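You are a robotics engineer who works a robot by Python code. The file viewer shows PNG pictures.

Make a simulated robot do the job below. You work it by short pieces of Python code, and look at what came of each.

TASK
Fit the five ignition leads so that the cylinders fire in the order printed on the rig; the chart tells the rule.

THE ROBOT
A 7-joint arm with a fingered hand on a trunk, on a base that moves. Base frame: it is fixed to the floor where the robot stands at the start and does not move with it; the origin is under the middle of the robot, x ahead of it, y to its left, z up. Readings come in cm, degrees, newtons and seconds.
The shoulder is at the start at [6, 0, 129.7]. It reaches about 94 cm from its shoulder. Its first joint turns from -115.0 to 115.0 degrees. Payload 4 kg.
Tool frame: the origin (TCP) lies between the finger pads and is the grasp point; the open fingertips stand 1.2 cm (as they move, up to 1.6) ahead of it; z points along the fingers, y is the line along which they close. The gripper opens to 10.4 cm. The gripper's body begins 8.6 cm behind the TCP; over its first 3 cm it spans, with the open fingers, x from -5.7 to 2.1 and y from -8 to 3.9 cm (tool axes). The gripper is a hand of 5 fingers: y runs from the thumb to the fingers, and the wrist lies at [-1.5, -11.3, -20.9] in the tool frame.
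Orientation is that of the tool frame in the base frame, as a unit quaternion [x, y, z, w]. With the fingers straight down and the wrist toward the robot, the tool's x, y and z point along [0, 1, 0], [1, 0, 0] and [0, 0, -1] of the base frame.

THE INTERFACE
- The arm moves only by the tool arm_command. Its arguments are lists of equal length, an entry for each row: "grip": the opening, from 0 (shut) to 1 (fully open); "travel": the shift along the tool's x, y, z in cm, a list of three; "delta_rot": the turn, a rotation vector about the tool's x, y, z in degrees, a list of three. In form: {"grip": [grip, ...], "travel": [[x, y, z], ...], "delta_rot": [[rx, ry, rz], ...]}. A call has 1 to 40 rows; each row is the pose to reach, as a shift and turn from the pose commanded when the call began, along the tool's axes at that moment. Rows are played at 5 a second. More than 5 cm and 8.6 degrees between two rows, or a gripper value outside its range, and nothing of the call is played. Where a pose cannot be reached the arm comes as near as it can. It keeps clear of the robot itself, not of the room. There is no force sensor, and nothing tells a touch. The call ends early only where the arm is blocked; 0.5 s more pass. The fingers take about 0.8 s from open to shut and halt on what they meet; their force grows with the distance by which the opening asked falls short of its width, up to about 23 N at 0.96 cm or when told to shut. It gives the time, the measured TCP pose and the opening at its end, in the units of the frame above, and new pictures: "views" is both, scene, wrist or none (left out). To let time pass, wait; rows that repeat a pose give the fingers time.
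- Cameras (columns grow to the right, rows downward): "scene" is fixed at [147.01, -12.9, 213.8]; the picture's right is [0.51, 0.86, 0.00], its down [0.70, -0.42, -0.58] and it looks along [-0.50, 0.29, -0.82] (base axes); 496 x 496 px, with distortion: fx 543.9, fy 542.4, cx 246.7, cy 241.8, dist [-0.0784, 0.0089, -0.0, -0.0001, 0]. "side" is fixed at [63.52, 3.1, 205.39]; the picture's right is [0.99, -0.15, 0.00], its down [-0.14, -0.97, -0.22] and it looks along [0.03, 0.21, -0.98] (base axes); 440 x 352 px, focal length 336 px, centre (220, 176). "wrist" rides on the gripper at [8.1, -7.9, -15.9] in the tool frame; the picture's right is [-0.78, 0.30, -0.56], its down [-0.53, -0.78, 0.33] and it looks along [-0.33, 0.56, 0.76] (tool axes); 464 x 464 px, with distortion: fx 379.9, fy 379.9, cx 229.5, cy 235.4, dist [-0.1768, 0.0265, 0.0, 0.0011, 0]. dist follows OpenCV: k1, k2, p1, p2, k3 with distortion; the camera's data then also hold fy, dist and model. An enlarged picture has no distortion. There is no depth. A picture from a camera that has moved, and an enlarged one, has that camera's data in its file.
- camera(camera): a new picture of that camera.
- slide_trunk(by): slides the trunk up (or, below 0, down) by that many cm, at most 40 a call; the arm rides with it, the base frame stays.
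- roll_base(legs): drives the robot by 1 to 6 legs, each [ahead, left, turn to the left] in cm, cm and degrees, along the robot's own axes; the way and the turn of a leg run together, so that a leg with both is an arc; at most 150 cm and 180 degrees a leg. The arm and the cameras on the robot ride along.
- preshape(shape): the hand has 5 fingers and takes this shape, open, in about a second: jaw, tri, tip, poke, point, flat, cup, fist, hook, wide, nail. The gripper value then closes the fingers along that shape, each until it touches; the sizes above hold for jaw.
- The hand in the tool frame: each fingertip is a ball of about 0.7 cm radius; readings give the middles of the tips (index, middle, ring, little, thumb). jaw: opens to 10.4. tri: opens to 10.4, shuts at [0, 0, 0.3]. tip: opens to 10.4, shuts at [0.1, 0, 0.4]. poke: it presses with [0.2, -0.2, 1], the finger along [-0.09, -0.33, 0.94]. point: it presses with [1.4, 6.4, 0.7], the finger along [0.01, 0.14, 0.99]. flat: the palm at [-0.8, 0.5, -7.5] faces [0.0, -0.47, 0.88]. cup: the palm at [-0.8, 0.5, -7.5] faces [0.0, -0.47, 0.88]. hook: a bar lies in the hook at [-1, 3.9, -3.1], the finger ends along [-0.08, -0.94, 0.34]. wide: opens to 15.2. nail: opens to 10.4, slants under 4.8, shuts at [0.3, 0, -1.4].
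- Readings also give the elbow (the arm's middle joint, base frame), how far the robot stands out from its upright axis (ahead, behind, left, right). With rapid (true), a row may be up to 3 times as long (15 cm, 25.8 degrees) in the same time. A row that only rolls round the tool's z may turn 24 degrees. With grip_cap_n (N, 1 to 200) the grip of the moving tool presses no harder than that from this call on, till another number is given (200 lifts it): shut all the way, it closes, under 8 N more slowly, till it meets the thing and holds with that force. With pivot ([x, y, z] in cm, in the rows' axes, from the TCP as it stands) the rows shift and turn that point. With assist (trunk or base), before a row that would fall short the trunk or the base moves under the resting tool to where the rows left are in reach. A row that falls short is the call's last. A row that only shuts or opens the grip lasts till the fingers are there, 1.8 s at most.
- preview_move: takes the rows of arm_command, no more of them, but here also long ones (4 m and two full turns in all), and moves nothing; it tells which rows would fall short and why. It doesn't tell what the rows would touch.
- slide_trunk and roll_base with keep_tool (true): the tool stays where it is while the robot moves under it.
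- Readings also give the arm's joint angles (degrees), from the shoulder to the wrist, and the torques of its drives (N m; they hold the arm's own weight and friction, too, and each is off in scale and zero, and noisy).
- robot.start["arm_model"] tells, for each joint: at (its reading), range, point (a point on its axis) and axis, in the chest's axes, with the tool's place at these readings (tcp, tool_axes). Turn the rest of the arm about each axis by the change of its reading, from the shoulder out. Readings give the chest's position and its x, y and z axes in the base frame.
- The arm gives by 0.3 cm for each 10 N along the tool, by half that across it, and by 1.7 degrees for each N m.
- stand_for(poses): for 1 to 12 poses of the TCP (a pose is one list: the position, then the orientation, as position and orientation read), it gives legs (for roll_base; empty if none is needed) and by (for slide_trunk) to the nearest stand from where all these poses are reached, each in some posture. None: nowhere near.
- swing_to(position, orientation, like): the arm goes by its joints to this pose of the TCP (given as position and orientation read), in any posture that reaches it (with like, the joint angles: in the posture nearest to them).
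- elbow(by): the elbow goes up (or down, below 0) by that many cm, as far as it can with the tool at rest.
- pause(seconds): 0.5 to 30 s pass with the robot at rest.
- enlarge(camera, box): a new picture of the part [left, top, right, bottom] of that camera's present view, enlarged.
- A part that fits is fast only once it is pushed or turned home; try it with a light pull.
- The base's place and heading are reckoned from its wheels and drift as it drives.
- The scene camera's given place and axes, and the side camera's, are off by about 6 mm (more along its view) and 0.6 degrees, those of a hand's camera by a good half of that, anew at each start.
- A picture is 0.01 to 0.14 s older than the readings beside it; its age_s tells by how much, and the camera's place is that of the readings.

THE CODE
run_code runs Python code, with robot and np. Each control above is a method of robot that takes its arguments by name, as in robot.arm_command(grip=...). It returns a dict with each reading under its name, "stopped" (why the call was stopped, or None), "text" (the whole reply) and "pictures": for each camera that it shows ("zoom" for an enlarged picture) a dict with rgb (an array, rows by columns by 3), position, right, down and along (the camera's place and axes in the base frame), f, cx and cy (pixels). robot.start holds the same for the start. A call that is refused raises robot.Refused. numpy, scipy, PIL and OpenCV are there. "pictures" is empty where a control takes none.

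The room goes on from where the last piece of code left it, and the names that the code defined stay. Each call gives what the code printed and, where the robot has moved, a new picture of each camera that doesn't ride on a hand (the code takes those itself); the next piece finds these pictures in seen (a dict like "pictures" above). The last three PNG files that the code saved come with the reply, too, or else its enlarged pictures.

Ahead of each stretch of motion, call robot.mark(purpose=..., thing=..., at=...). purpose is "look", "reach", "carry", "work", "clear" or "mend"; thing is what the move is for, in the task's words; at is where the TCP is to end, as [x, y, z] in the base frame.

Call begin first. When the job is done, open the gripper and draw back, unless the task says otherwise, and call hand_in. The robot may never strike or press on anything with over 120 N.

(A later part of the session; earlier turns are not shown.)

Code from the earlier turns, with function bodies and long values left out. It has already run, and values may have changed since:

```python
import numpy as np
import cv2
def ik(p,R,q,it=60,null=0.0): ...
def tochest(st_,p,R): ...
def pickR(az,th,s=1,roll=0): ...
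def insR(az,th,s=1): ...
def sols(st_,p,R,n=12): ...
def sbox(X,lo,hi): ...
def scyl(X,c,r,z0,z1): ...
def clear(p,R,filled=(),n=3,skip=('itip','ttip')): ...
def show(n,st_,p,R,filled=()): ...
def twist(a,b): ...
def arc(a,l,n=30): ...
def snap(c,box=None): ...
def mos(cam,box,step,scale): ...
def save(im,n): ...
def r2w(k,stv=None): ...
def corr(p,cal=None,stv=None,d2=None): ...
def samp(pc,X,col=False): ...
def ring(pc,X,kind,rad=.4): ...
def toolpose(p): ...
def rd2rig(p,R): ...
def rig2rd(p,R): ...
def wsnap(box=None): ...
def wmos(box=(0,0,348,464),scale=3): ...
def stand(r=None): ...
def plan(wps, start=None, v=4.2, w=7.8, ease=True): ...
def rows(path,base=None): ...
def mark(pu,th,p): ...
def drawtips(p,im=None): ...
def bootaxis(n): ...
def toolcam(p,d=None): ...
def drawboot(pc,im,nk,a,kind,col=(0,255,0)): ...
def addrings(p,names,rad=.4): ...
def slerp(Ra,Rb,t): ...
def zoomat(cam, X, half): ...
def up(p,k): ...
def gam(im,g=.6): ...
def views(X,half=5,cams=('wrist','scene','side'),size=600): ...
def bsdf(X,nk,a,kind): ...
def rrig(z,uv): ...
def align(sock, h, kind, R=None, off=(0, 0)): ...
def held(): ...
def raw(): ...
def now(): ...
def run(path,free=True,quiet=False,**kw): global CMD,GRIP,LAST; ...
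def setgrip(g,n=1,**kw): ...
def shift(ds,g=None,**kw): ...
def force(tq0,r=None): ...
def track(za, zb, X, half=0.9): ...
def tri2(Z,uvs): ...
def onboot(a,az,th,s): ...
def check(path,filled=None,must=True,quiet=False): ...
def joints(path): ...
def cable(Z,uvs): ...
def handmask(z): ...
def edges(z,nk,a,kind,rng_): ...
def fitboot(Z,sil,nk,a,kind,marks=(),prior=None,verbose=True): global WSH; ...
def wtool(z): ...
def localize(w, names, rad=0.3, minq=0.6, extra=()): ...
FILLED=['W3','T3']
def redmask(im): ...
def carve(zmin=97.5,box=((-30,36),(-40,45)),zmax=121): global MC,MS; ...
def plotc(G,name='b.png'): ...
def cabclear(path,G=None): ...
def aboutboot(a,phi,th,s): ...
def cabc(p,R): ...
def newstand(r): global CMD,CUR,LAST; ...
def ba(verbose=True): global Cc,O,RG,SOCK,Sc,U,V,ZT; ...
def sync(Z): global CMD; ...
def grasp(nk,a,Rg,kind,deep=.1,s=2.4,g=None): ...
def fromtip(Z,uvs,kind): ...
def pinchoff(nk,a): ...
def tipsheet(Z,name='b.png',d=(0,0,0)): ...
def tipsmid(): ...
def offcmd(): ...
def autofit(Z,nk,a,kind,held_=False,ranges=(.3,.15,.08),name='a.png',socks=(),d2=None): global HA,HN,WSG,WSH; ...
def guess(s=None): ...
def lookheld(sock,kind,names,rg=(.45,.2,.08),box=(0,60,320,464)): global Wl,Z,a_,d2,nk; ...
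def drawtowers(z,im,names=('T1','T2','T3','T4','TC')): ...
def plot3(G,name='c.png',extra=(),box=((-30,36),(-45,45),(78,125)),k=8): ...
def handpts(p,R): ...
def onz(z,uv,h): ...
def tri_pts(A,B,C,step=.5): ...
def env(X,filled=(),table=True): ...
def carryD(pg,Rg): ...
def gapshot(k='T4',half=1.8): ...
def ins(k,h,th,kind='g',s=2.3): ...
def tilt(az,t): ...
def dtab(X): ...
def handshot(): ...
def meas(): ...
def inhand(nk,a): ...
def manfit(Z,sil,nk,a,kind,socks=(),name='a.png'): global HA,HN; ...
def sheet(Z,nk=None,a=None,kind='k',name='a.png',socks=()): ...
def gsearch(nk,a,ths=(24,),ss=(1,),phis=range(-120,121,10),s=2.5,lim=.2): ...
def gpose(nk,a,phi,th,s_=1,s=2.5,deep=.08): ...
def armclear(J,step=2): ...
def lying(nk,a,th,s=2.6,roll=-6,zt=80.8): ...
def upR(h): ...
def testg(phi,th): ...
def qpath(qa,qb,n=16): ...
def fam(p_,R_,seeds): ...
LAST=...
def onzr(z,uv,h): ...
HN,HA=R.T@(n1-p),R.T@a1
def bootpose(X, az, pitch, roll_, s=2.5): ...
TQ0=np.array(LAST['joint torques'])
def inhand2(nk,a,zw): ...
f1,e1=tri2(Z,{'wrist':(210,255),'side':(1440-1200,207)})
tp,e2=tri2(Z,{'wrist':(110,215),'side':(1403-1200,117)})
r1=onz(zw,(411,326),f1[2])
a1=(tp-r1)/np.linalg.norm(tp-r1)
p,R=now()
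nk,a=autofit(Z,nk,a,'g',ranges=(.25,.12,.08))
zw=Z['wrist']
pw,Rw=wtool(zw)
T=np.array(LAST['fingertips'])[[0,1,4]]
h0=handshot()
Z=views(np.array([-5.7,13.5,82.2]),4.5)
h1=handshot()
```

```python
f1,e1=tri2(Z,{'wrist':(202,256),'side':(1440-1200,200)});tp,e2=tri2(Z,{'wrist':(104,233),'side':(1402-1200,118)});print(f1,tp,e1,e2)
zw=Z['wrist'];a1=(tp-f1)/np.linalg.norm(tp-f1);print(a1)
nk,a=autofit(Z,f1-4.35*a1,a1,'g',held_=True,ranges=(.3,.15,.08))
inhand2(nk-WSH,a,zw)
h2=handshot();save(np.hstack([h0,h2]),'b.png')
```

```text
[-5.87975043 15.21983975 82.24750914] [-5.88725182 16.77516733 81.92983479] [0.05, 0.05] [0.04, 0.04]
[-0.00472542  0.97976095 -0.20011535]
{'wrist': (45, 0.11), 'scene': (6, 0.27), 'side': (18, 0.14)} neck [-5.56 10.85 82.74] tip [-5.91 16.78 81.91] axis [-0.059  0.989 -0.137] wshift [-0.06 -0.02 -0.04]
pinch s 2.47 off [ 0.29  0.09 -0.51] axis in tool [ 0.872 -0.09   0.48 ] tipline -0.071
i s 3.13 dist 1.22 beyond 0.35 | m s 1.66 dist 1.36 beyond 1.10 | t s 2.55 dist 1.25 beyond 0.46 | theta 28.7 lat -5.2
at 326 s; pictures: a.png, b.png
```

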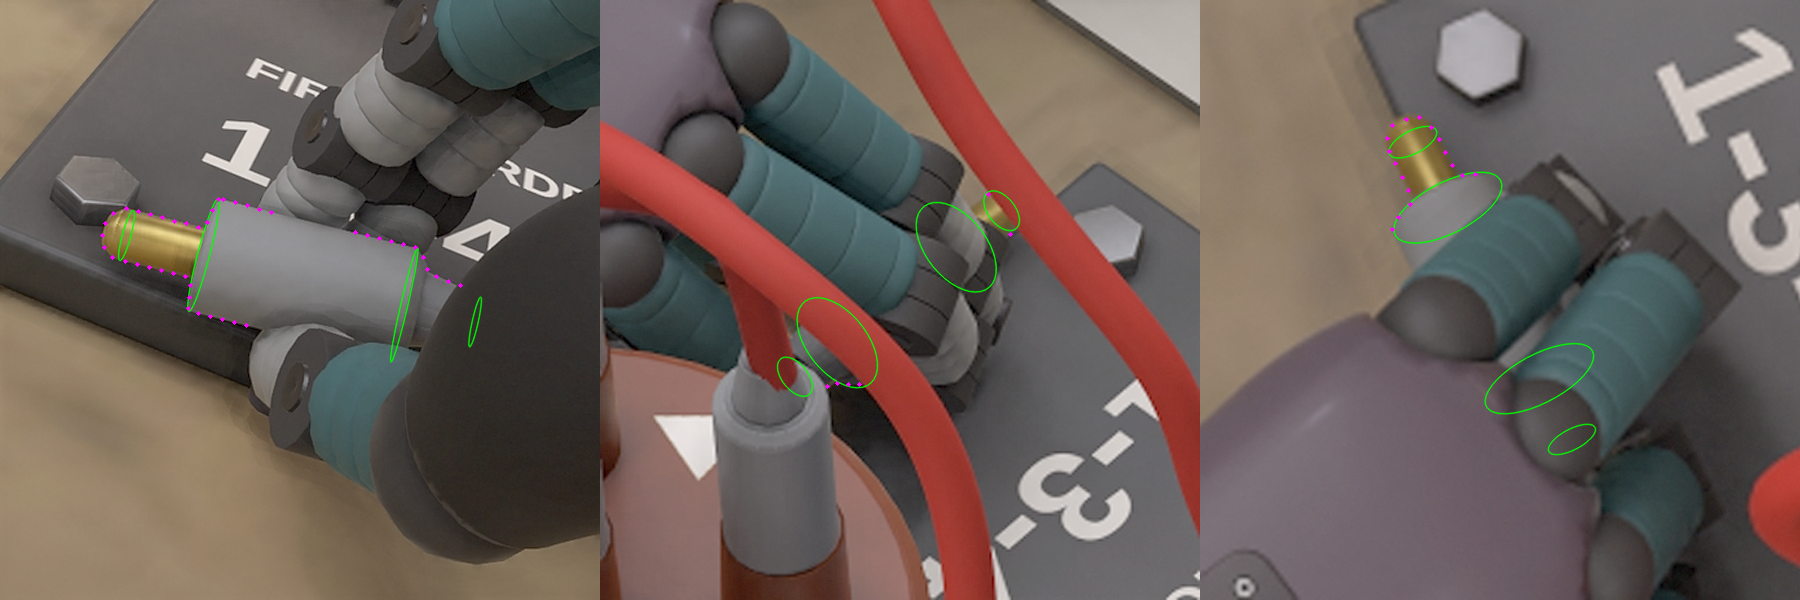

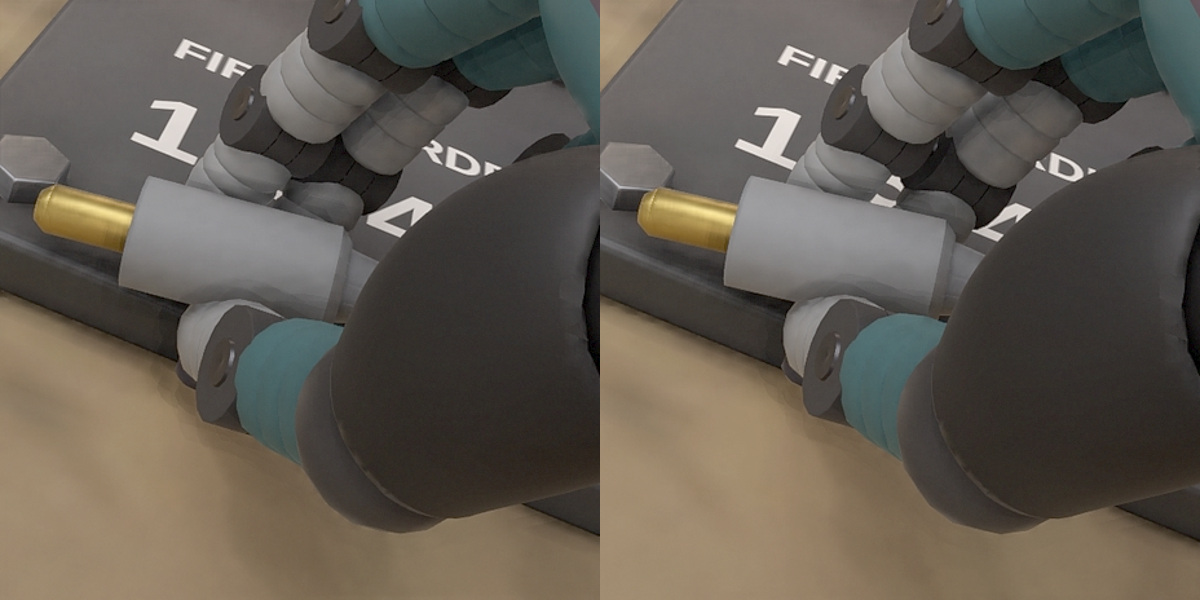

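```python
p,R=now()
for h in (0,10,20,30):
    pe,Re=align('T1',-1.8,'g',insR(h,29,1));print(h,clear(pe,Re,FILLED,5,skip=()))
pe,Re=align('T1',1.0,'g',insR(12,29,1))
wps1=[(p+[-.9,-.1,2.2],slerp(R,Re,.03),0,1.6),(np.array([-10,9.5,89.]),slerp(R,Re,.3),0)]
wps2=[(np.array([-11.5,2.5,95.5]),slerp(R,Re,.7),0),(np.array([-8,-2.8,99.]),Re,0),(pe+[-1.4,-.4,.8],Re,0,2),(pe,Re,0,1.3)]
path=plan(wps1+wps2,v=3.3)
check(path+[(pe+[0,0,-2],Re,0),(pe+[0,0,-3.8],Re,0)]);cabclear(path)
print([clear(p_,R_,FILLED,1,skip=())[0] for p_,R_,g in path])
print([(p_+R_@(HN+6*HA)).round(1).tolist() for p_,R_,g in path])
J=joints(path);print(J.round().astype(int)[::3]);armclear(J)
```

```text
0 [(0.7, 'TC', 'itip'), (0.8, 'T2', 'mD'), (0.9, 'T1', 'itip'), (2.6, 'dist', 'itip'), (3.2, 'T3', 'ttip')]
10 [(0.9, 'T1', 'itip'), (1.0, 'T2', 'mD'), (1.0, 'TC', 'itip'), (2.6, 'dist', 'itip'), (2.8, 'T3', 'ttip')]
20 [(0.9, 'T1', 'itip'), (1.3, 'TC', 'itip'), (1.4, 'T2', 'mD'), (2.4, 'T3', 'ttip'), (2.6, 'dist', 'itip')]
30 [(0.9, 'T1', 'itip'), (1.6, 'TC', 'itip'), (1.7, 'T2', 'itip'), (2.1, 'T3', 'ttip'), (2.6, 'dist', 'itip')]
23 rows; clearance [(1.1, 'T2', 'mD', 22), (1.3, 'T2', 'mD', 21)] | every row is in reach
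cable: 8.1p1 7.2lM 6.2lM 6.1lM 6.3lP 5.8lP 5.7lP 6.0lP 6.3lP 6.6lP 7.1lP 7.6lP 7.5mD 6.8lD 5.5ttip 3.9ttip 2.8tIP 1.3lD 0.1lD -0.3lD -0.4lD
[(0.7, 'table', 'ttip'), (1.9, 'plate', 'ttip'), (2.7, 'dist', 'lP'), (3.0, 'dist', 'lP'), (3.6, 'dist', 'lP'), (4.4, 'dist', 'lP'), (5.3, 'T2', 'lP'), (5.7, 'T2', 'lP'), (6.0, 'dist', 'ttip'), (5.7, 'dist', 'ttip'), (5.7, 'dist', 'ttip'), (5.9, 'dist', 'ttip'), (6.2, 'dist', 'ttip'), (6.6, 'dist', 'ttip'), (6.2, 'T2', 'itip'), (5.4, 'T2', 'itip'), (3.9, 'T2', 'itip'), (2.9, 'T2', 'itip'), (2.1, 'T2', 'mD'), (1.4, 'TC', 'itip'), (1.1, 'TC', 'itip')]
[[-6.2, 16.8, 82.6], [-6.9, 16.7, 83.9], [-8.1, 16.2, 85.1], [-9.4, 15.2, 86.0], [-10.5, 14.0, 86.7], [-11.2, 12.7, 87.5], [-11.7, 11.4, 88.3], [-12.2, 9.9, 89.2], [-12.5, 8.4, 90.1], [-12.7, 6.8, 90.9], [-12.8, 5.2, 91.7], [-12.7, 3.5, 92.5], [-12.2, 1.7, 93.4], [-11.3, -0.3, 94.3], [-10.1, -1.8, 94.9], [-8.5, -2.8, 95.3], [-6.6, -2.9, 95.3], [-4.8, -2.9, 95.3], [-3.3, -2.8, 95.1], [-2.7, -2.6, 94.7], [-2.5, -2.5, 94.5]]
[[ -52  104  -39   86   18  -60   64    0]
 [ -59  104  -43   96   19  -70   58    0]
 [ -62  110  -50  104   20  -82   49    0]
 [ -62  118  -59  108   22  -95   42    0]
 [ -57  127  -70  109   24 -106   33    0]
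 [ -45  134  -87  103   25 -111   22    0]
 [ -38  131  -93   93   22 -106   21    0]]
el[-39, 19, 121] ch14 tb8 cab16 | el[-41, 21, 122] ch16 tb10 cab17 | el[-43, 22, 120] ch19 tb12 cab19 | el[-45, 22, 117] ch21 tb14 cab19 | el[-45, 21, 115] ch23 tb16 cab19 | el[-46, 19, 111] ch25 tb18 cab19 | el[-45, 16, 108] ch25 tb20 cab19 | el[-43, 12, 106] ch25 tb22 cab19 | el[-41, 10, 106] ch24 tb21 cab16 | el[-39, 9, 106] ch23 tb21 cab13 | el[-39, 9, 107] ch23 tb21 cab12
at 326 s; pictures: scene, side
```

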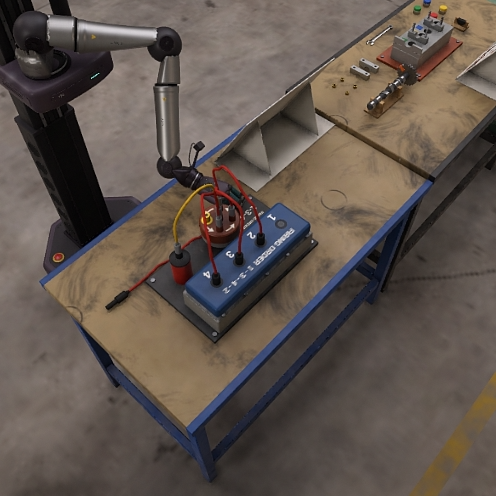

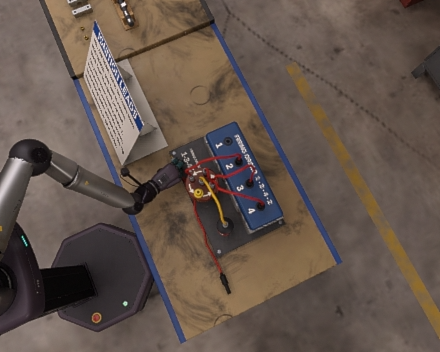

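```python
Zq=views(np.array([-6,-8,90.]),30,cams=('scene','side'),size=800)
print('t279 far neck',tri2(Zq,{'scene':(265,470),'side':(385,557)}),'tip',tri2(Zq,{'scene':(236,520),'side':(388,600)}))
save(np.hstack([gam(z['rgb']) for z in Zq.values()]),'a.png')
from scipy.optimize import minimize
def cabsim(traj,ell=15,mb=25,Lb=7.65,rb=1.1,mu=.7,Lc=42,N=21,th0=None):
    # 2-D quasi-static lead; x runs from the held boot toward the far end; weight per cm = 1
    h=Lc/N;Ls=np.r_[np.full(N,h),Lb*.55,Lb*.45];EI=ell**3
    w=np.r_[np.full(N-1,h),h/2+mb*.45,mb*.5,mb*.05];r=np.r_[np.full(N-1,.35),.6,rb,.45]
    th=np.zeros(N+1) if th0 is None else th0.copy();out=[];xp=None;Nn=w.copy();kc=400.
    def geo(th,b):
        t=np.r_[th,th[-1]];return b[0]+np.cumsum(Ls*np.cos(t)),b[1]+np.cumsum(Ls*np.sin(t)),t
    for b in traj:
        if xp is None:xp=geo(th,b)[0]
        for it in range(3):
            def f(th):
                x,z,t=geo(th,b);d=np.diff(np.r_[b[2],th]);kk=EI/h*np.r_[2,np.ones(N-1),2]
                pen=np.maximum(r-z,0);dx=x-xp;s=np.sqrt(dx**2+.02**2)
                E=.5*(kk*d*d).sum()+w@z+.5*kc*(pen@pen)+mu*Nn@s
                gx=mu*Nn*dx/s;gz=w-kc*pen;GX=np.cumsum(gx[::-1])[::-1];GZ=np.cumsum(gz[::-1])[::-1]
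                gt=Ls*(-np.sin(t)*GX+np.cos(t)*GZ);g=gt[:-1].copy();g[-1]+=gt[-1];m=kk*d;g+=m;g[:-1]-=m[1:]
                return E,g
            th=minimize(f,th,jac=True,method='BFGS',options={'maxiter':200,'gtol':1e-2}).x
            x,z,t=geo(th,b);Nn=.5*Nn+.5*kc*np.maximum(r-z,0)
        xp=x;out.append((np.r_[b[0],x],np.r_[b[1],z],th.copy()))
    return out
def trj(*w,n=10):
    return np.vstack([np.linspace(a,b,n,endpoint=False) for a,b in zip(w,w[1:])]+[w[-1]])
for ell in (11,14,18):
  for mb in (10,25):
    o=cabsim(trj([0,2,0],[0,14,.6],[-4,25,np.radians(72)],n=12),ell,mb,Lb=6,rb=.9)
    x,z,th=o[-1];print(ell,mb,'neck',(x[-3]+4).round(1),z[-3].round(1),'tip',(x[-1]+4).round(1),'incl',np.degrees(th[-1]).round(),'apex',z.max().round(1),(x[z.argmax()]+4).round(1))
```

```text
t279 far neck (array([-12.0329894 , -17.67869609,  85.28856739]), [0.06, 0.06]) tip (array([-13.50175135, -20.5645217 ,  79.96600924]), [0.06, 0.06])
11 10 neck 30.1 2.5 tip 35.7 incl -21.0 apex 27.4 3.0
11 25 neck 30.1 2.1 tip 35.9 incl -17.0 apex 27.2 3.1
14 10 neck 30.0 4.6 tip 34.3 incl -45.0 apex 28.5 4.6
14 25 neck 30.3 4.1 tip 35.0 incl -38.0 apex 28.2 4.7
18 10 neck 28.1 6.4 tip 30.6 incl -65.0 apex 29.7 8.0
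18 25 neck 28.4 5.6 tip 31.4 incl -60.0 apex 29.3 6.2
at 326 s; pictures: a.png
```

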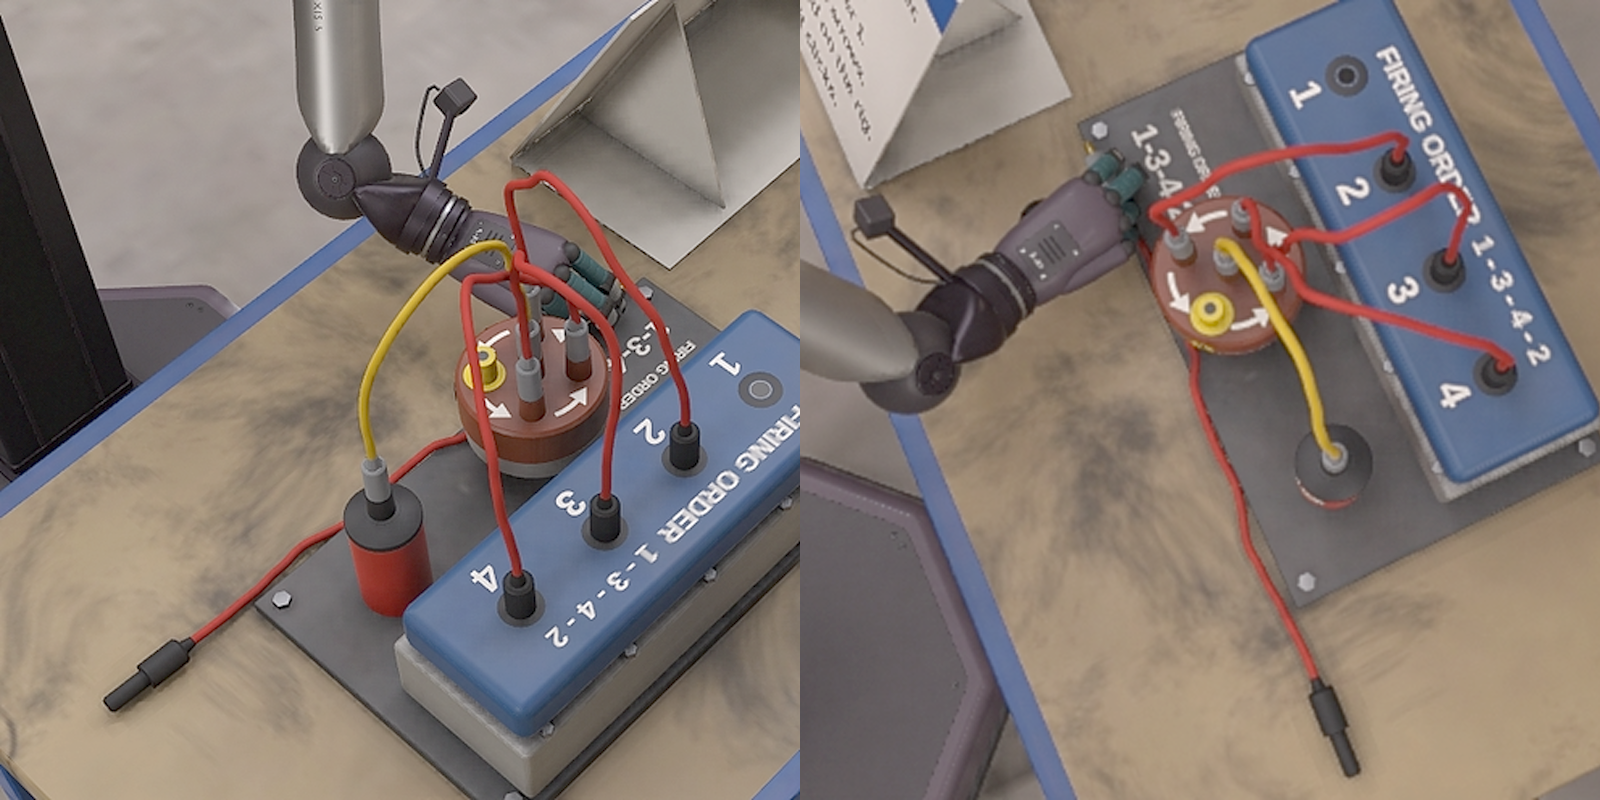

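```python
def totraj(path):
    o=[]
    for p_,R_,g in path:
        n_=p_+R_@HN;d_=-R_@HA;o.append([-n_[1],n_[2]-80,np.arctan2(d_[2],-d_[1])])
    return np.array(o)
def mkpath(zs,us,fr):
    w=[(p+[-.9,-.1,2.2],slerp(R,Re,.03),0,1.6)]+[(np.array([v_,u_,z_]),slerp(R,Re,f_),0) for v_,u_,z_,f_ in zip((-10,-11.5,-8),us,zs,fr)]+[(pe+[-1.4,-.4,.8],Re,0,2),(pe,Re,0,1.3)]
    return plan(w,v=3.3)
ims=np.full((420,1500,3),255,np.uint8)
for k,(zs,us,fr) in enumerate((((89,95.5,99),(9.5,2.5,-2.8),(.3,.7,1)),((91,100,100.5),(11,7,-1.5),(.3,.72,1)),((93,104,101.5),(11.5,8,-1.5),(.35,.78,1)))):
  pa_=mkpath(zs,us,fr)+[(pe+[0,0,-1.5],Re,0),(pe+[0,0,-2.7],Re,0)]
  for mb in (25,40):
    for mu in (.5,.9):
      o=cabsim(np.vstack([[[-10.85,2.8,0]],totraj(pa_)]),18,mb,mu=mu)
      x,z,th=o[-1];print(k,mb,mu,'neck u',(-x[-3]).round(1),z[-3].round(1),'tip u',(-x[-1]).round(1),'incl',np.degrees(th[-1]).round(),'apex',z.max().round(1),'min tip u',min(-a_[0][-1] for a_ in o).round(1))
  for x,z,th in o[::2]+[o[-1]]:cv2.polylines(ims,[np.c_[k*500+120+x*8,400-z*8].astype(np.int32)],False,(200,0,0),1)
save(ims,'a.png')
```

```text
0 25 0.5 neck u -32.0 6.8 tip u -36.1 incl -58.0 apex 25.5 min tip u -39.6
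0 25 0.9 neck u -32.2 6.8 tip u -36.5 incl -56.0 apex 25.4 min tip u -39.4
0 40 0.5 neck u -32.5 6.4 tip u -37.3 incl -52.0 apex 25.1 min tip u -39.5
0 40 0.9 neck u -32.8 6.2 tip u -37.8 incl -50.0 apex 25.0 min tip u -39.1
1 25 0.5 neck u -29.3 7.7 tip u -31.6 incl -73.0 apex 26.7 min tip u -38.6
1 25 0.9 neck u -29.1 7.7 tip u -31.1 incl -75.0 apex 26.8 min tip u -38.6
1 40 0.5 neck u -29.3 7.6 tip u -31.6 incl -72.0 apex 26.7 min tip u -38.6
1 40 0.9 neck u -29.4 7.6 tip u -31.9 incl -71.0 apex 26.7 min tip u -38.6
2 25 0.5 neck u -25.5 8.0 tip u -25.0 incl -94.0 apex 27.6 min tip u -38.6
2 25 0.9 neck u -25.6 8.0 tip u -25.0 incl -94.0 apex 27.6 min tip u -38.6
2 40 0.5 neck u -26.0 8.0 tip u -25.8 incl -92.0 apex 27.5 min tip u -38.6
2 40 0.9 neck u -26.2 8.0 tip u -26.1 incl -90.0 apex 27.5 min tip u -38.6
at 326 s; pictures: a.png
```

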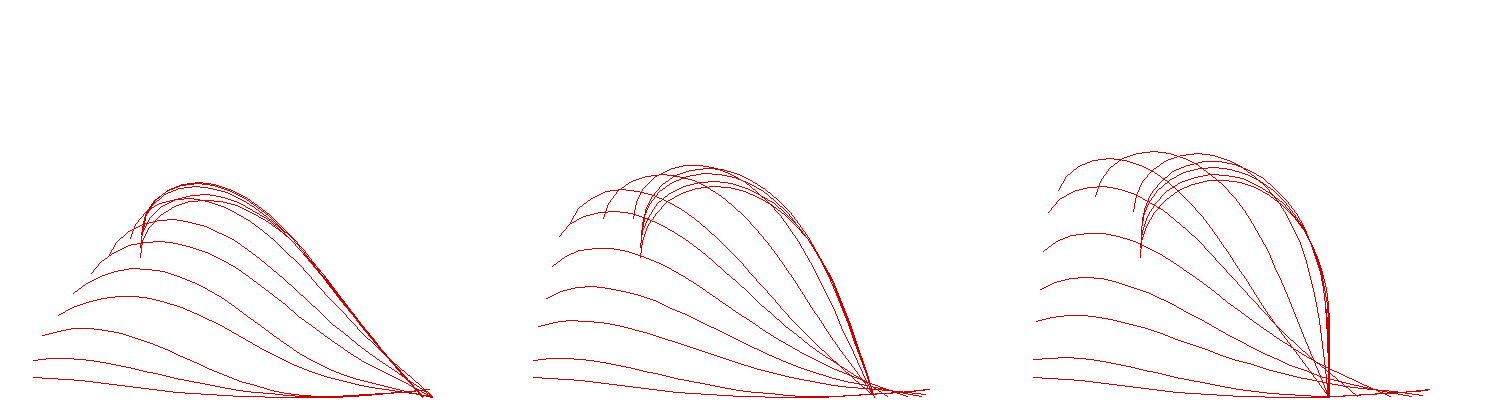

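```python
pe,Re=align('T1',1.0,'g',insR(15,29,1))
wA=[(p+[-.9,-.1,2.2],slerp(R,Re,.03),0,1.6),(np.array([-9.6,11,89.5]),slerp(R,Re,.25),0)]
path=plan(wA,v=3.3)
mark('carry','ignition lead 1, grey boot to tower 1',pe)
check(path);run(path)
h3=handshot();save(np.hstack([h2,h3]),'b.png')
```

```text
7 rows; clearance [(1.7, 'dist', 'lM', 0), (2.1, 'dist', 'lP', 1)] | every row is in reach
t 328.1 at [-9.75 11.16 89.53] err [-0.15  0.16  0.03] [ 0.4  -0.05  0.03] w 0.25 tips [0.79, 0.63, 0.42] [0.01, -0.48, 0.25] q [-61, 103, -45, 102, 18, -77, 53] tq [-0.56, -16.19, -6.17, 2.71, 0.89, -0.86, 0.1]
at 328 s; pictures: scene, side, b.png
```

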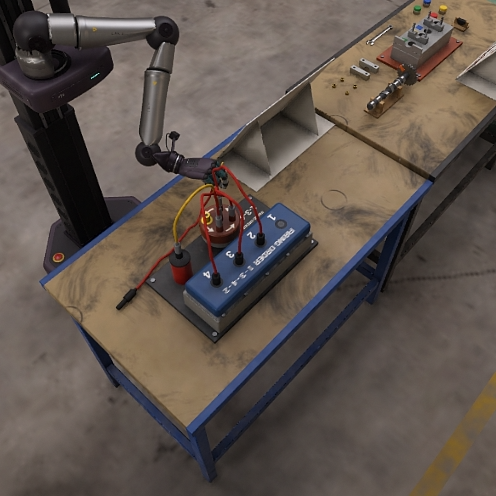

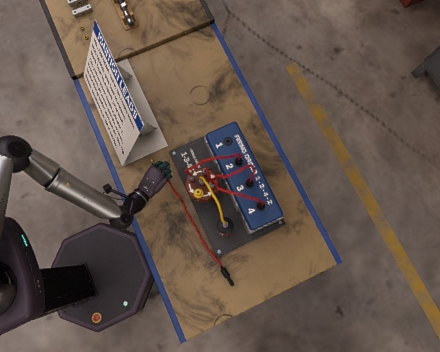

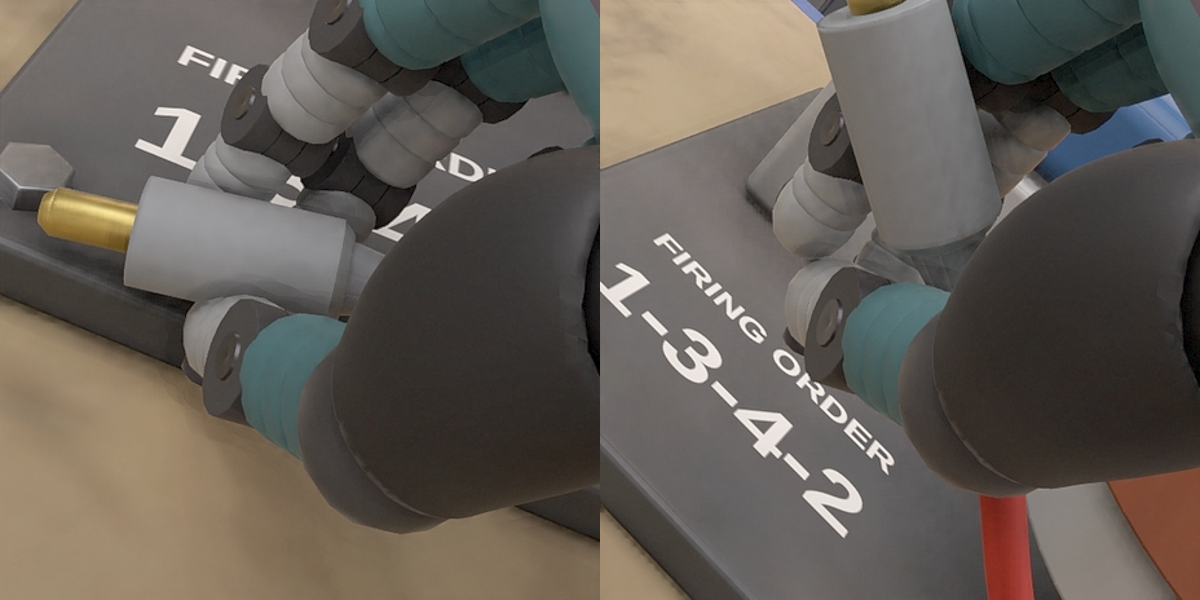

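```python
p,R=now();print(p,R.round(2),LAST['fingertips'])
Z=views(p+R@[1,0,-2],6.5)
save(np.hstack([gam(z['rgb']) for z in Z.values()]),'a.png')
Zq=views(np.array([-6,-8,88.]),30,cams=('scene','side'),size=800)
save(np.hstack([gam(z['rgb']) for z in Zq.values()]),'b.png')
```

```text
[-9.64419318 11.04666528 89.51036248] [[-0.49  0.69  0.53]
 [ 0.87  0.39  0.29]
 [-0.01  0.6  -0.8 ]] [[0.79, 0.63, 0.42], [-0.9, 0.61, 0.26], [-2.53, -0.58, -6.25], [-3.73, -0.7, -6.76], [0.01, -0.48, 0.25]]
at 330 s; pictures: a.png, b.png
```

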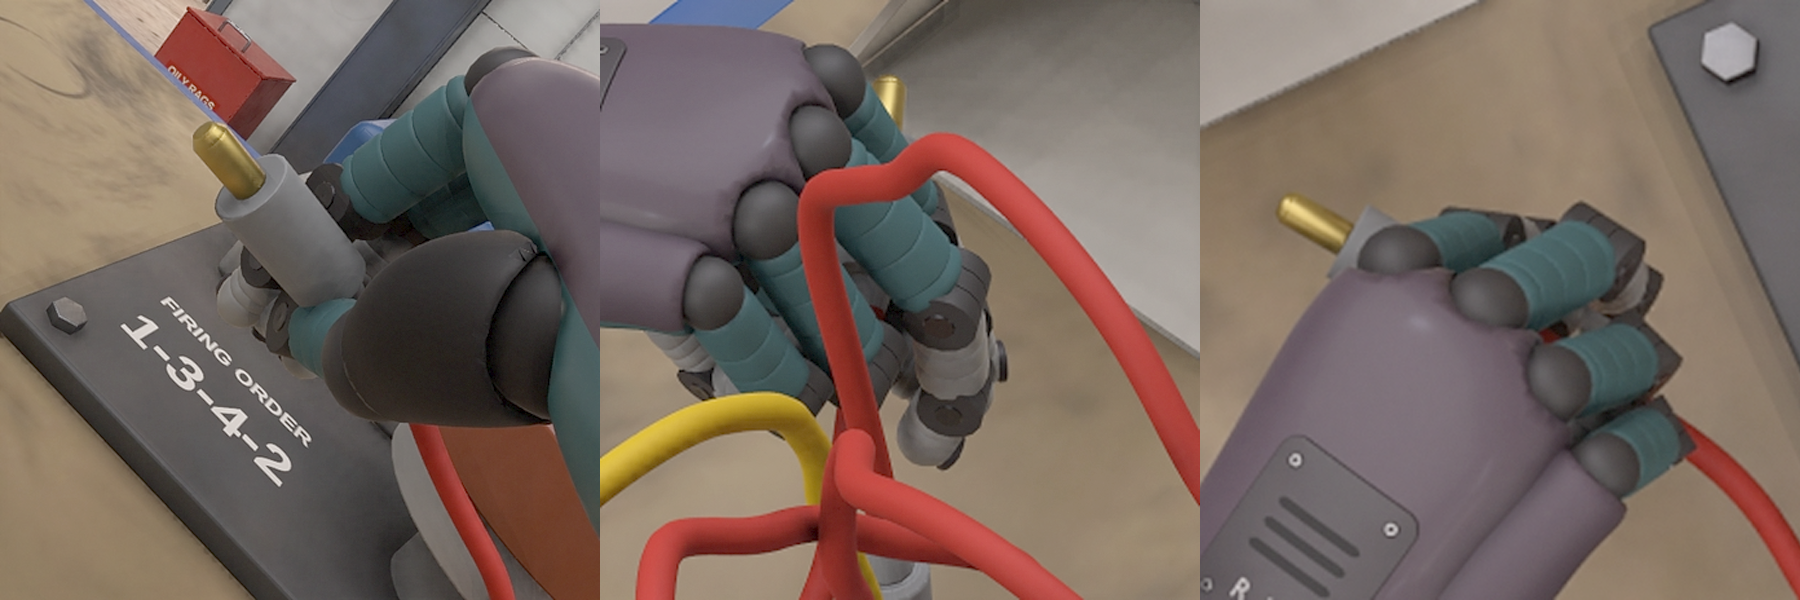

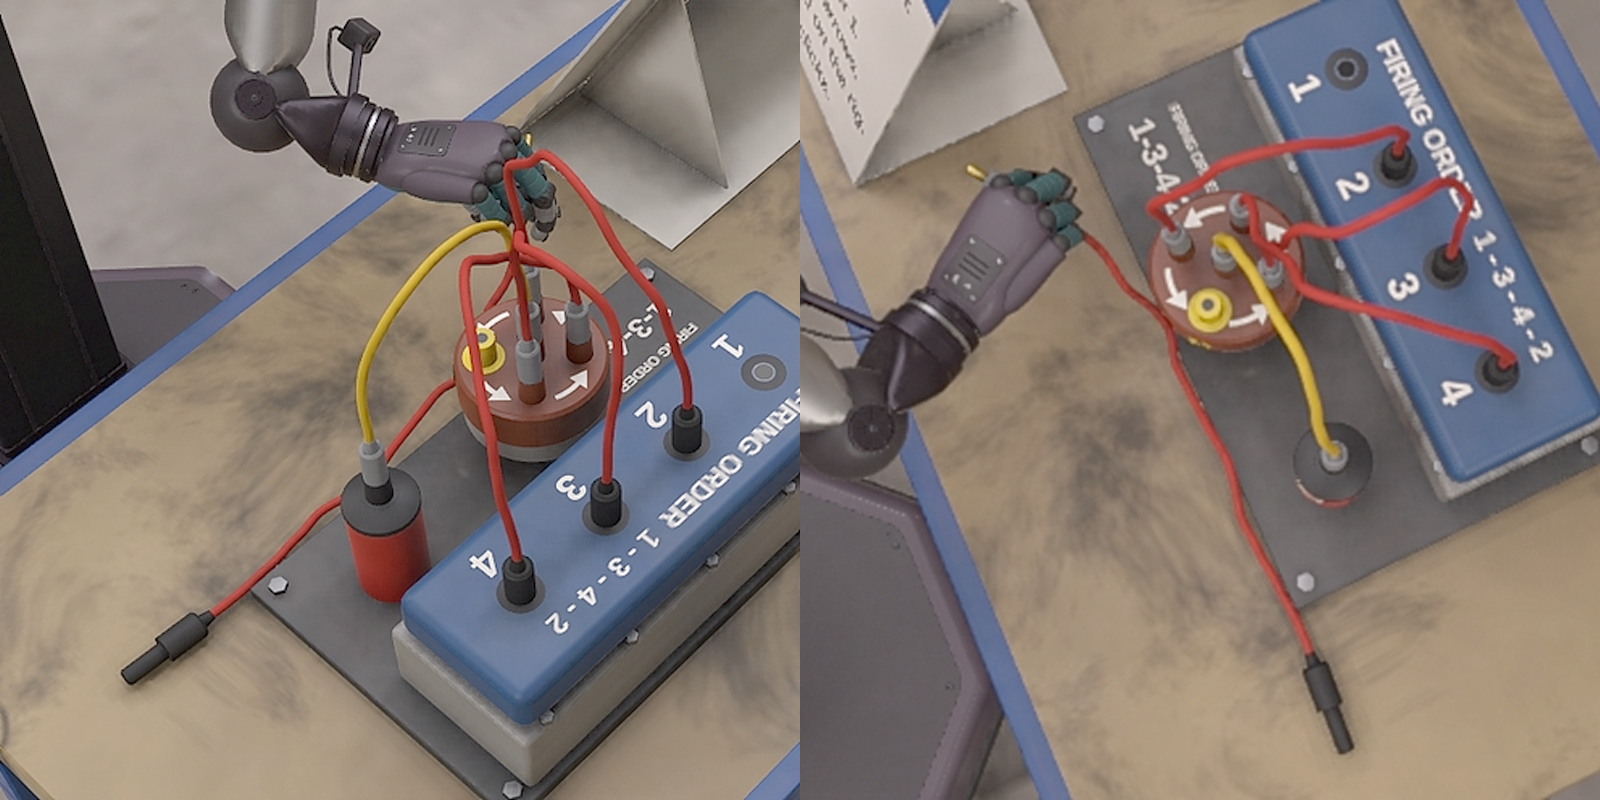

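```python
p,R=now()
Rd=pickR(91,17,1,-27);pd_=np.array([-5.25,12.6,82.6])
print(clear(pd_,Rd,FILLED,5,skip=('ttip',)))
path=plan([(np.array([-6.6,12.0,85.4]),slerp(R,Rd,.85),0,2.4),(pd_,Rd,0,1.3)],v=3)
mark('mend','ignition lead 1, grey boot back onto the plate edge',pd_)
check(path);run(path)
Z=views(np.array([-6.,14,83.]),5)
save(np.hstack([gam(z['rgb']) for z in Z.values()]),'a.png')
```

```text
[(1.4, 'plate', 'itip'), (1.5, 'dist', 'lP'), (1.8, 'table', 'tIP'), (2.9, 'T2', 'lP'), (5.8, 'chart', 'cam')]
8 rows; clearance [(1.5, 'dist', 'lP', 6), (1.5, 'dist', 'lP', 7)] | every row is in reach
t 332.1 at [-5.24 12.69 82.7 ] err [0.01 0.09 0.1 ] [ 0.21 -0.12  0.17] w 0.0 tips [1.08, 0.4, 0.4] [0.09, 0.22, 0.19] q [-53, 100, -37, 87, 20, -54, 58] tq [-1.22, -18.1, -5.72, 1.43, 0.61, -0.8, 0.04]
at 332 s; pictures: scene, side, a.png
```

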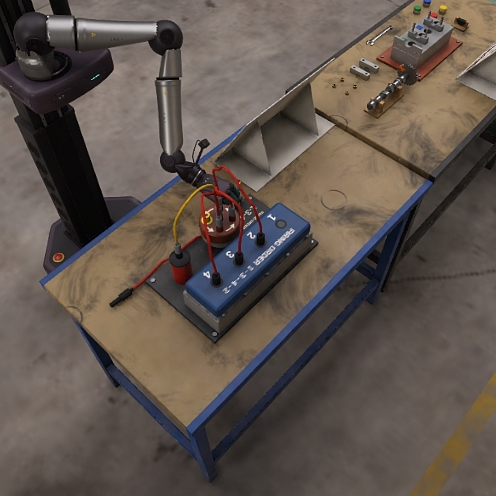

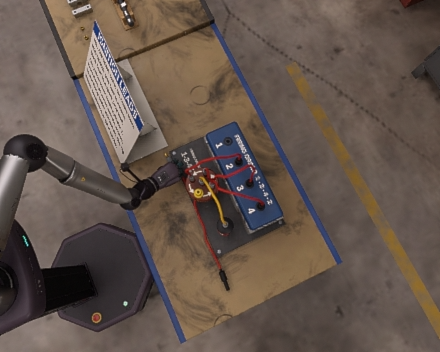

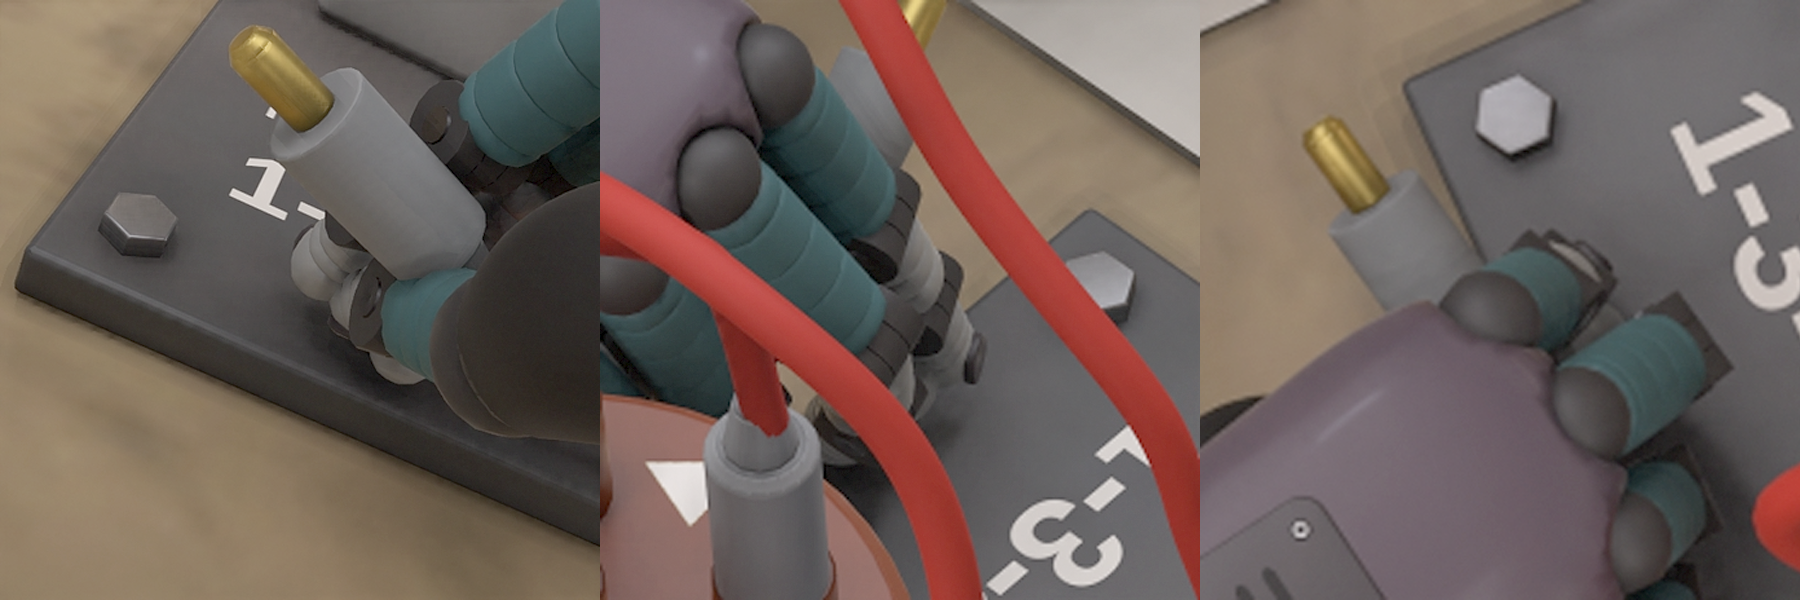

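```python
f1,e1=tri2(Z,{'wrist':(315,113),'side':(1376-1200,197)});tp,e2=tri2(Z,{'wrist':(245,35),'side':(1320-1200,120)});print(f1,tp,e1,e2)
p,R=now();TQ0=np.array(LAST['joint torques'])
run([(p,R,.08),(p,R,.15),(p,R,.23)],free=False)
print(force(TQ0),LAST['fingertips'])
Z=views(np.array([-5.7,14,82.]),4.5)
save(np.hstack([gam(z['rgb']) for z in Z.values()]),'a.png')
```

```text
[-7.06522892 15.21643204 86.99092673] [-7.35823908 16.55852788 87.83153112] [0.03, 0.03] [0.01, 0.01]
t 334.1 at [-5.24 12.72 82.7 ] err [0.01 0.09 0.07] [ 0.16 -0.06  0.13] w 2.67 tips [0.94, 1.88, 0.4] [0.0, -2.25, 0.28] q [-53, 100, -37, 87, 20, -54, 58] tq [-1.98, -18.63, -5.68, 1.48, 0.64, -1.0, 0.03]
[ 1.3 -0.3 -1.4] [[0.94, 1.88, 0.4], [-0.83, 1.84, 0.42], [-2.56, -0.76, -5.47], [-3.62, -0.76, -6.22], [0.0, -2.25, 0.28]]
at 334 s; pictures: scene, side, a.png
```

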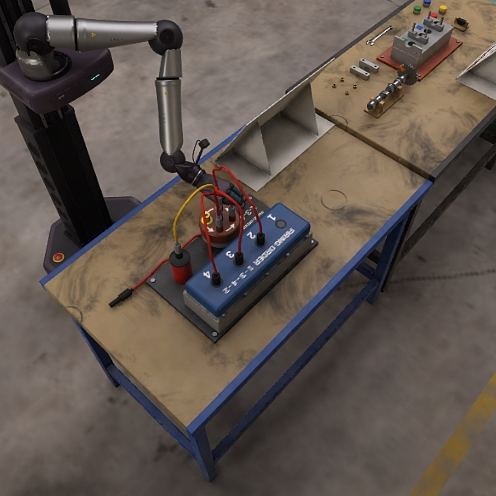

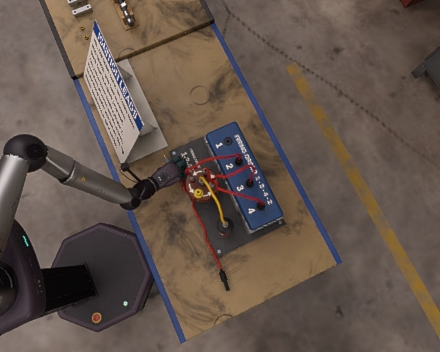

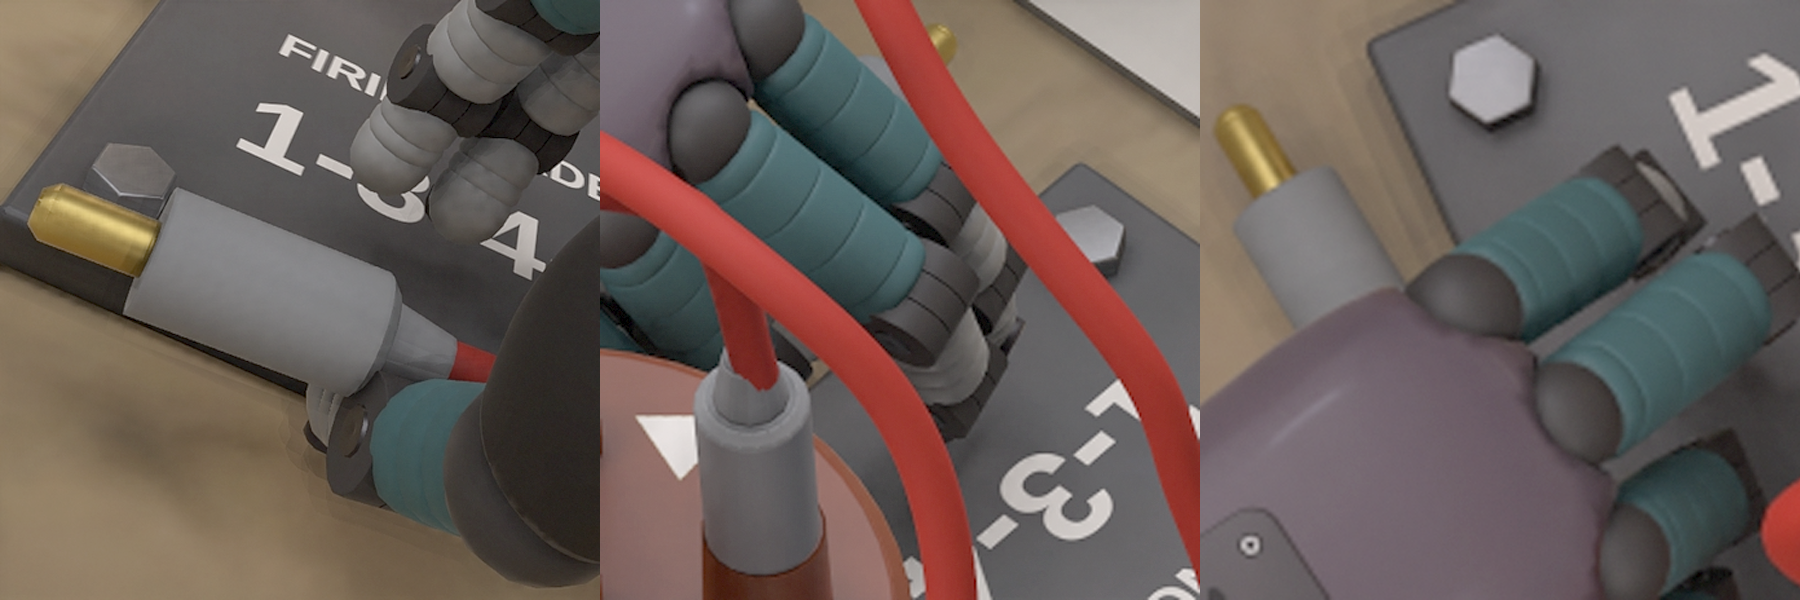

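```python
f1,e1=tri2(Z,{'wrist':(150,252),'side':(1287-1200,203)});tp,e2=tri2(Z,{'wrist':(32,205),'side':(1230-1200,108)});print(f1,tp,e1,e2)
a1=(tp-f1)/np.linalg.norm(tp-f1)
nk,a=autofit(Z,f1-4.35*a1,a1,'g',ranges=(.3,.15,.08))
zw=Z['wrist'];inhand2(nk-WSH,a,zw)
pw,Rw=wtool(zw);T=np.array(LAST['fingertips'])[[0,1,4]];print(pw+WSH+T@Rw.T, Rw.T@(nk-pw))
Zq=views(np.array([-6,-8,84.]),30,cams=('scene','side'),size=800)
save(np.hstack([gam(z['rgb']) for z in Zq.values()]),'b.png')
save(gam(robot.camera(camera='wrist')['pictures']['wrist']['rgb']),'c.png')
```

```text
[-7.98051105 16.29100284 83.42379557] [-8.17588849 17.96064515 83.52904734] [0.02, 0.02] [0.01, 0.01]
{'wrist': (57, 0.04), 'scene': (7, 0.06), 'side': (32, 0.11)} neck [-7.46 12.05 83.27] tip [-8.22 17.99 83.54] axis [-0.126  0.991  0.046] wshift [-0.01  0.03 -0.02]
i s 1.22 dist 4.11 beyond 1.79 | m s -0.50 dist 4.15 beyond 2.18 | t s 0.59 dist 1.94 beyond 1.87 | theta 12.0 lat -4.3
[[-3.53909517 13.77192779 83.43333034]
 [-3.29545449 12.09170506 82.93094522]
 [-7.12257607 12.77156107 81.40531873]] [-0.12103566 -1.73094111 -1.64626865]
at 334 s; pictures: a.png, b.png, c.png
```

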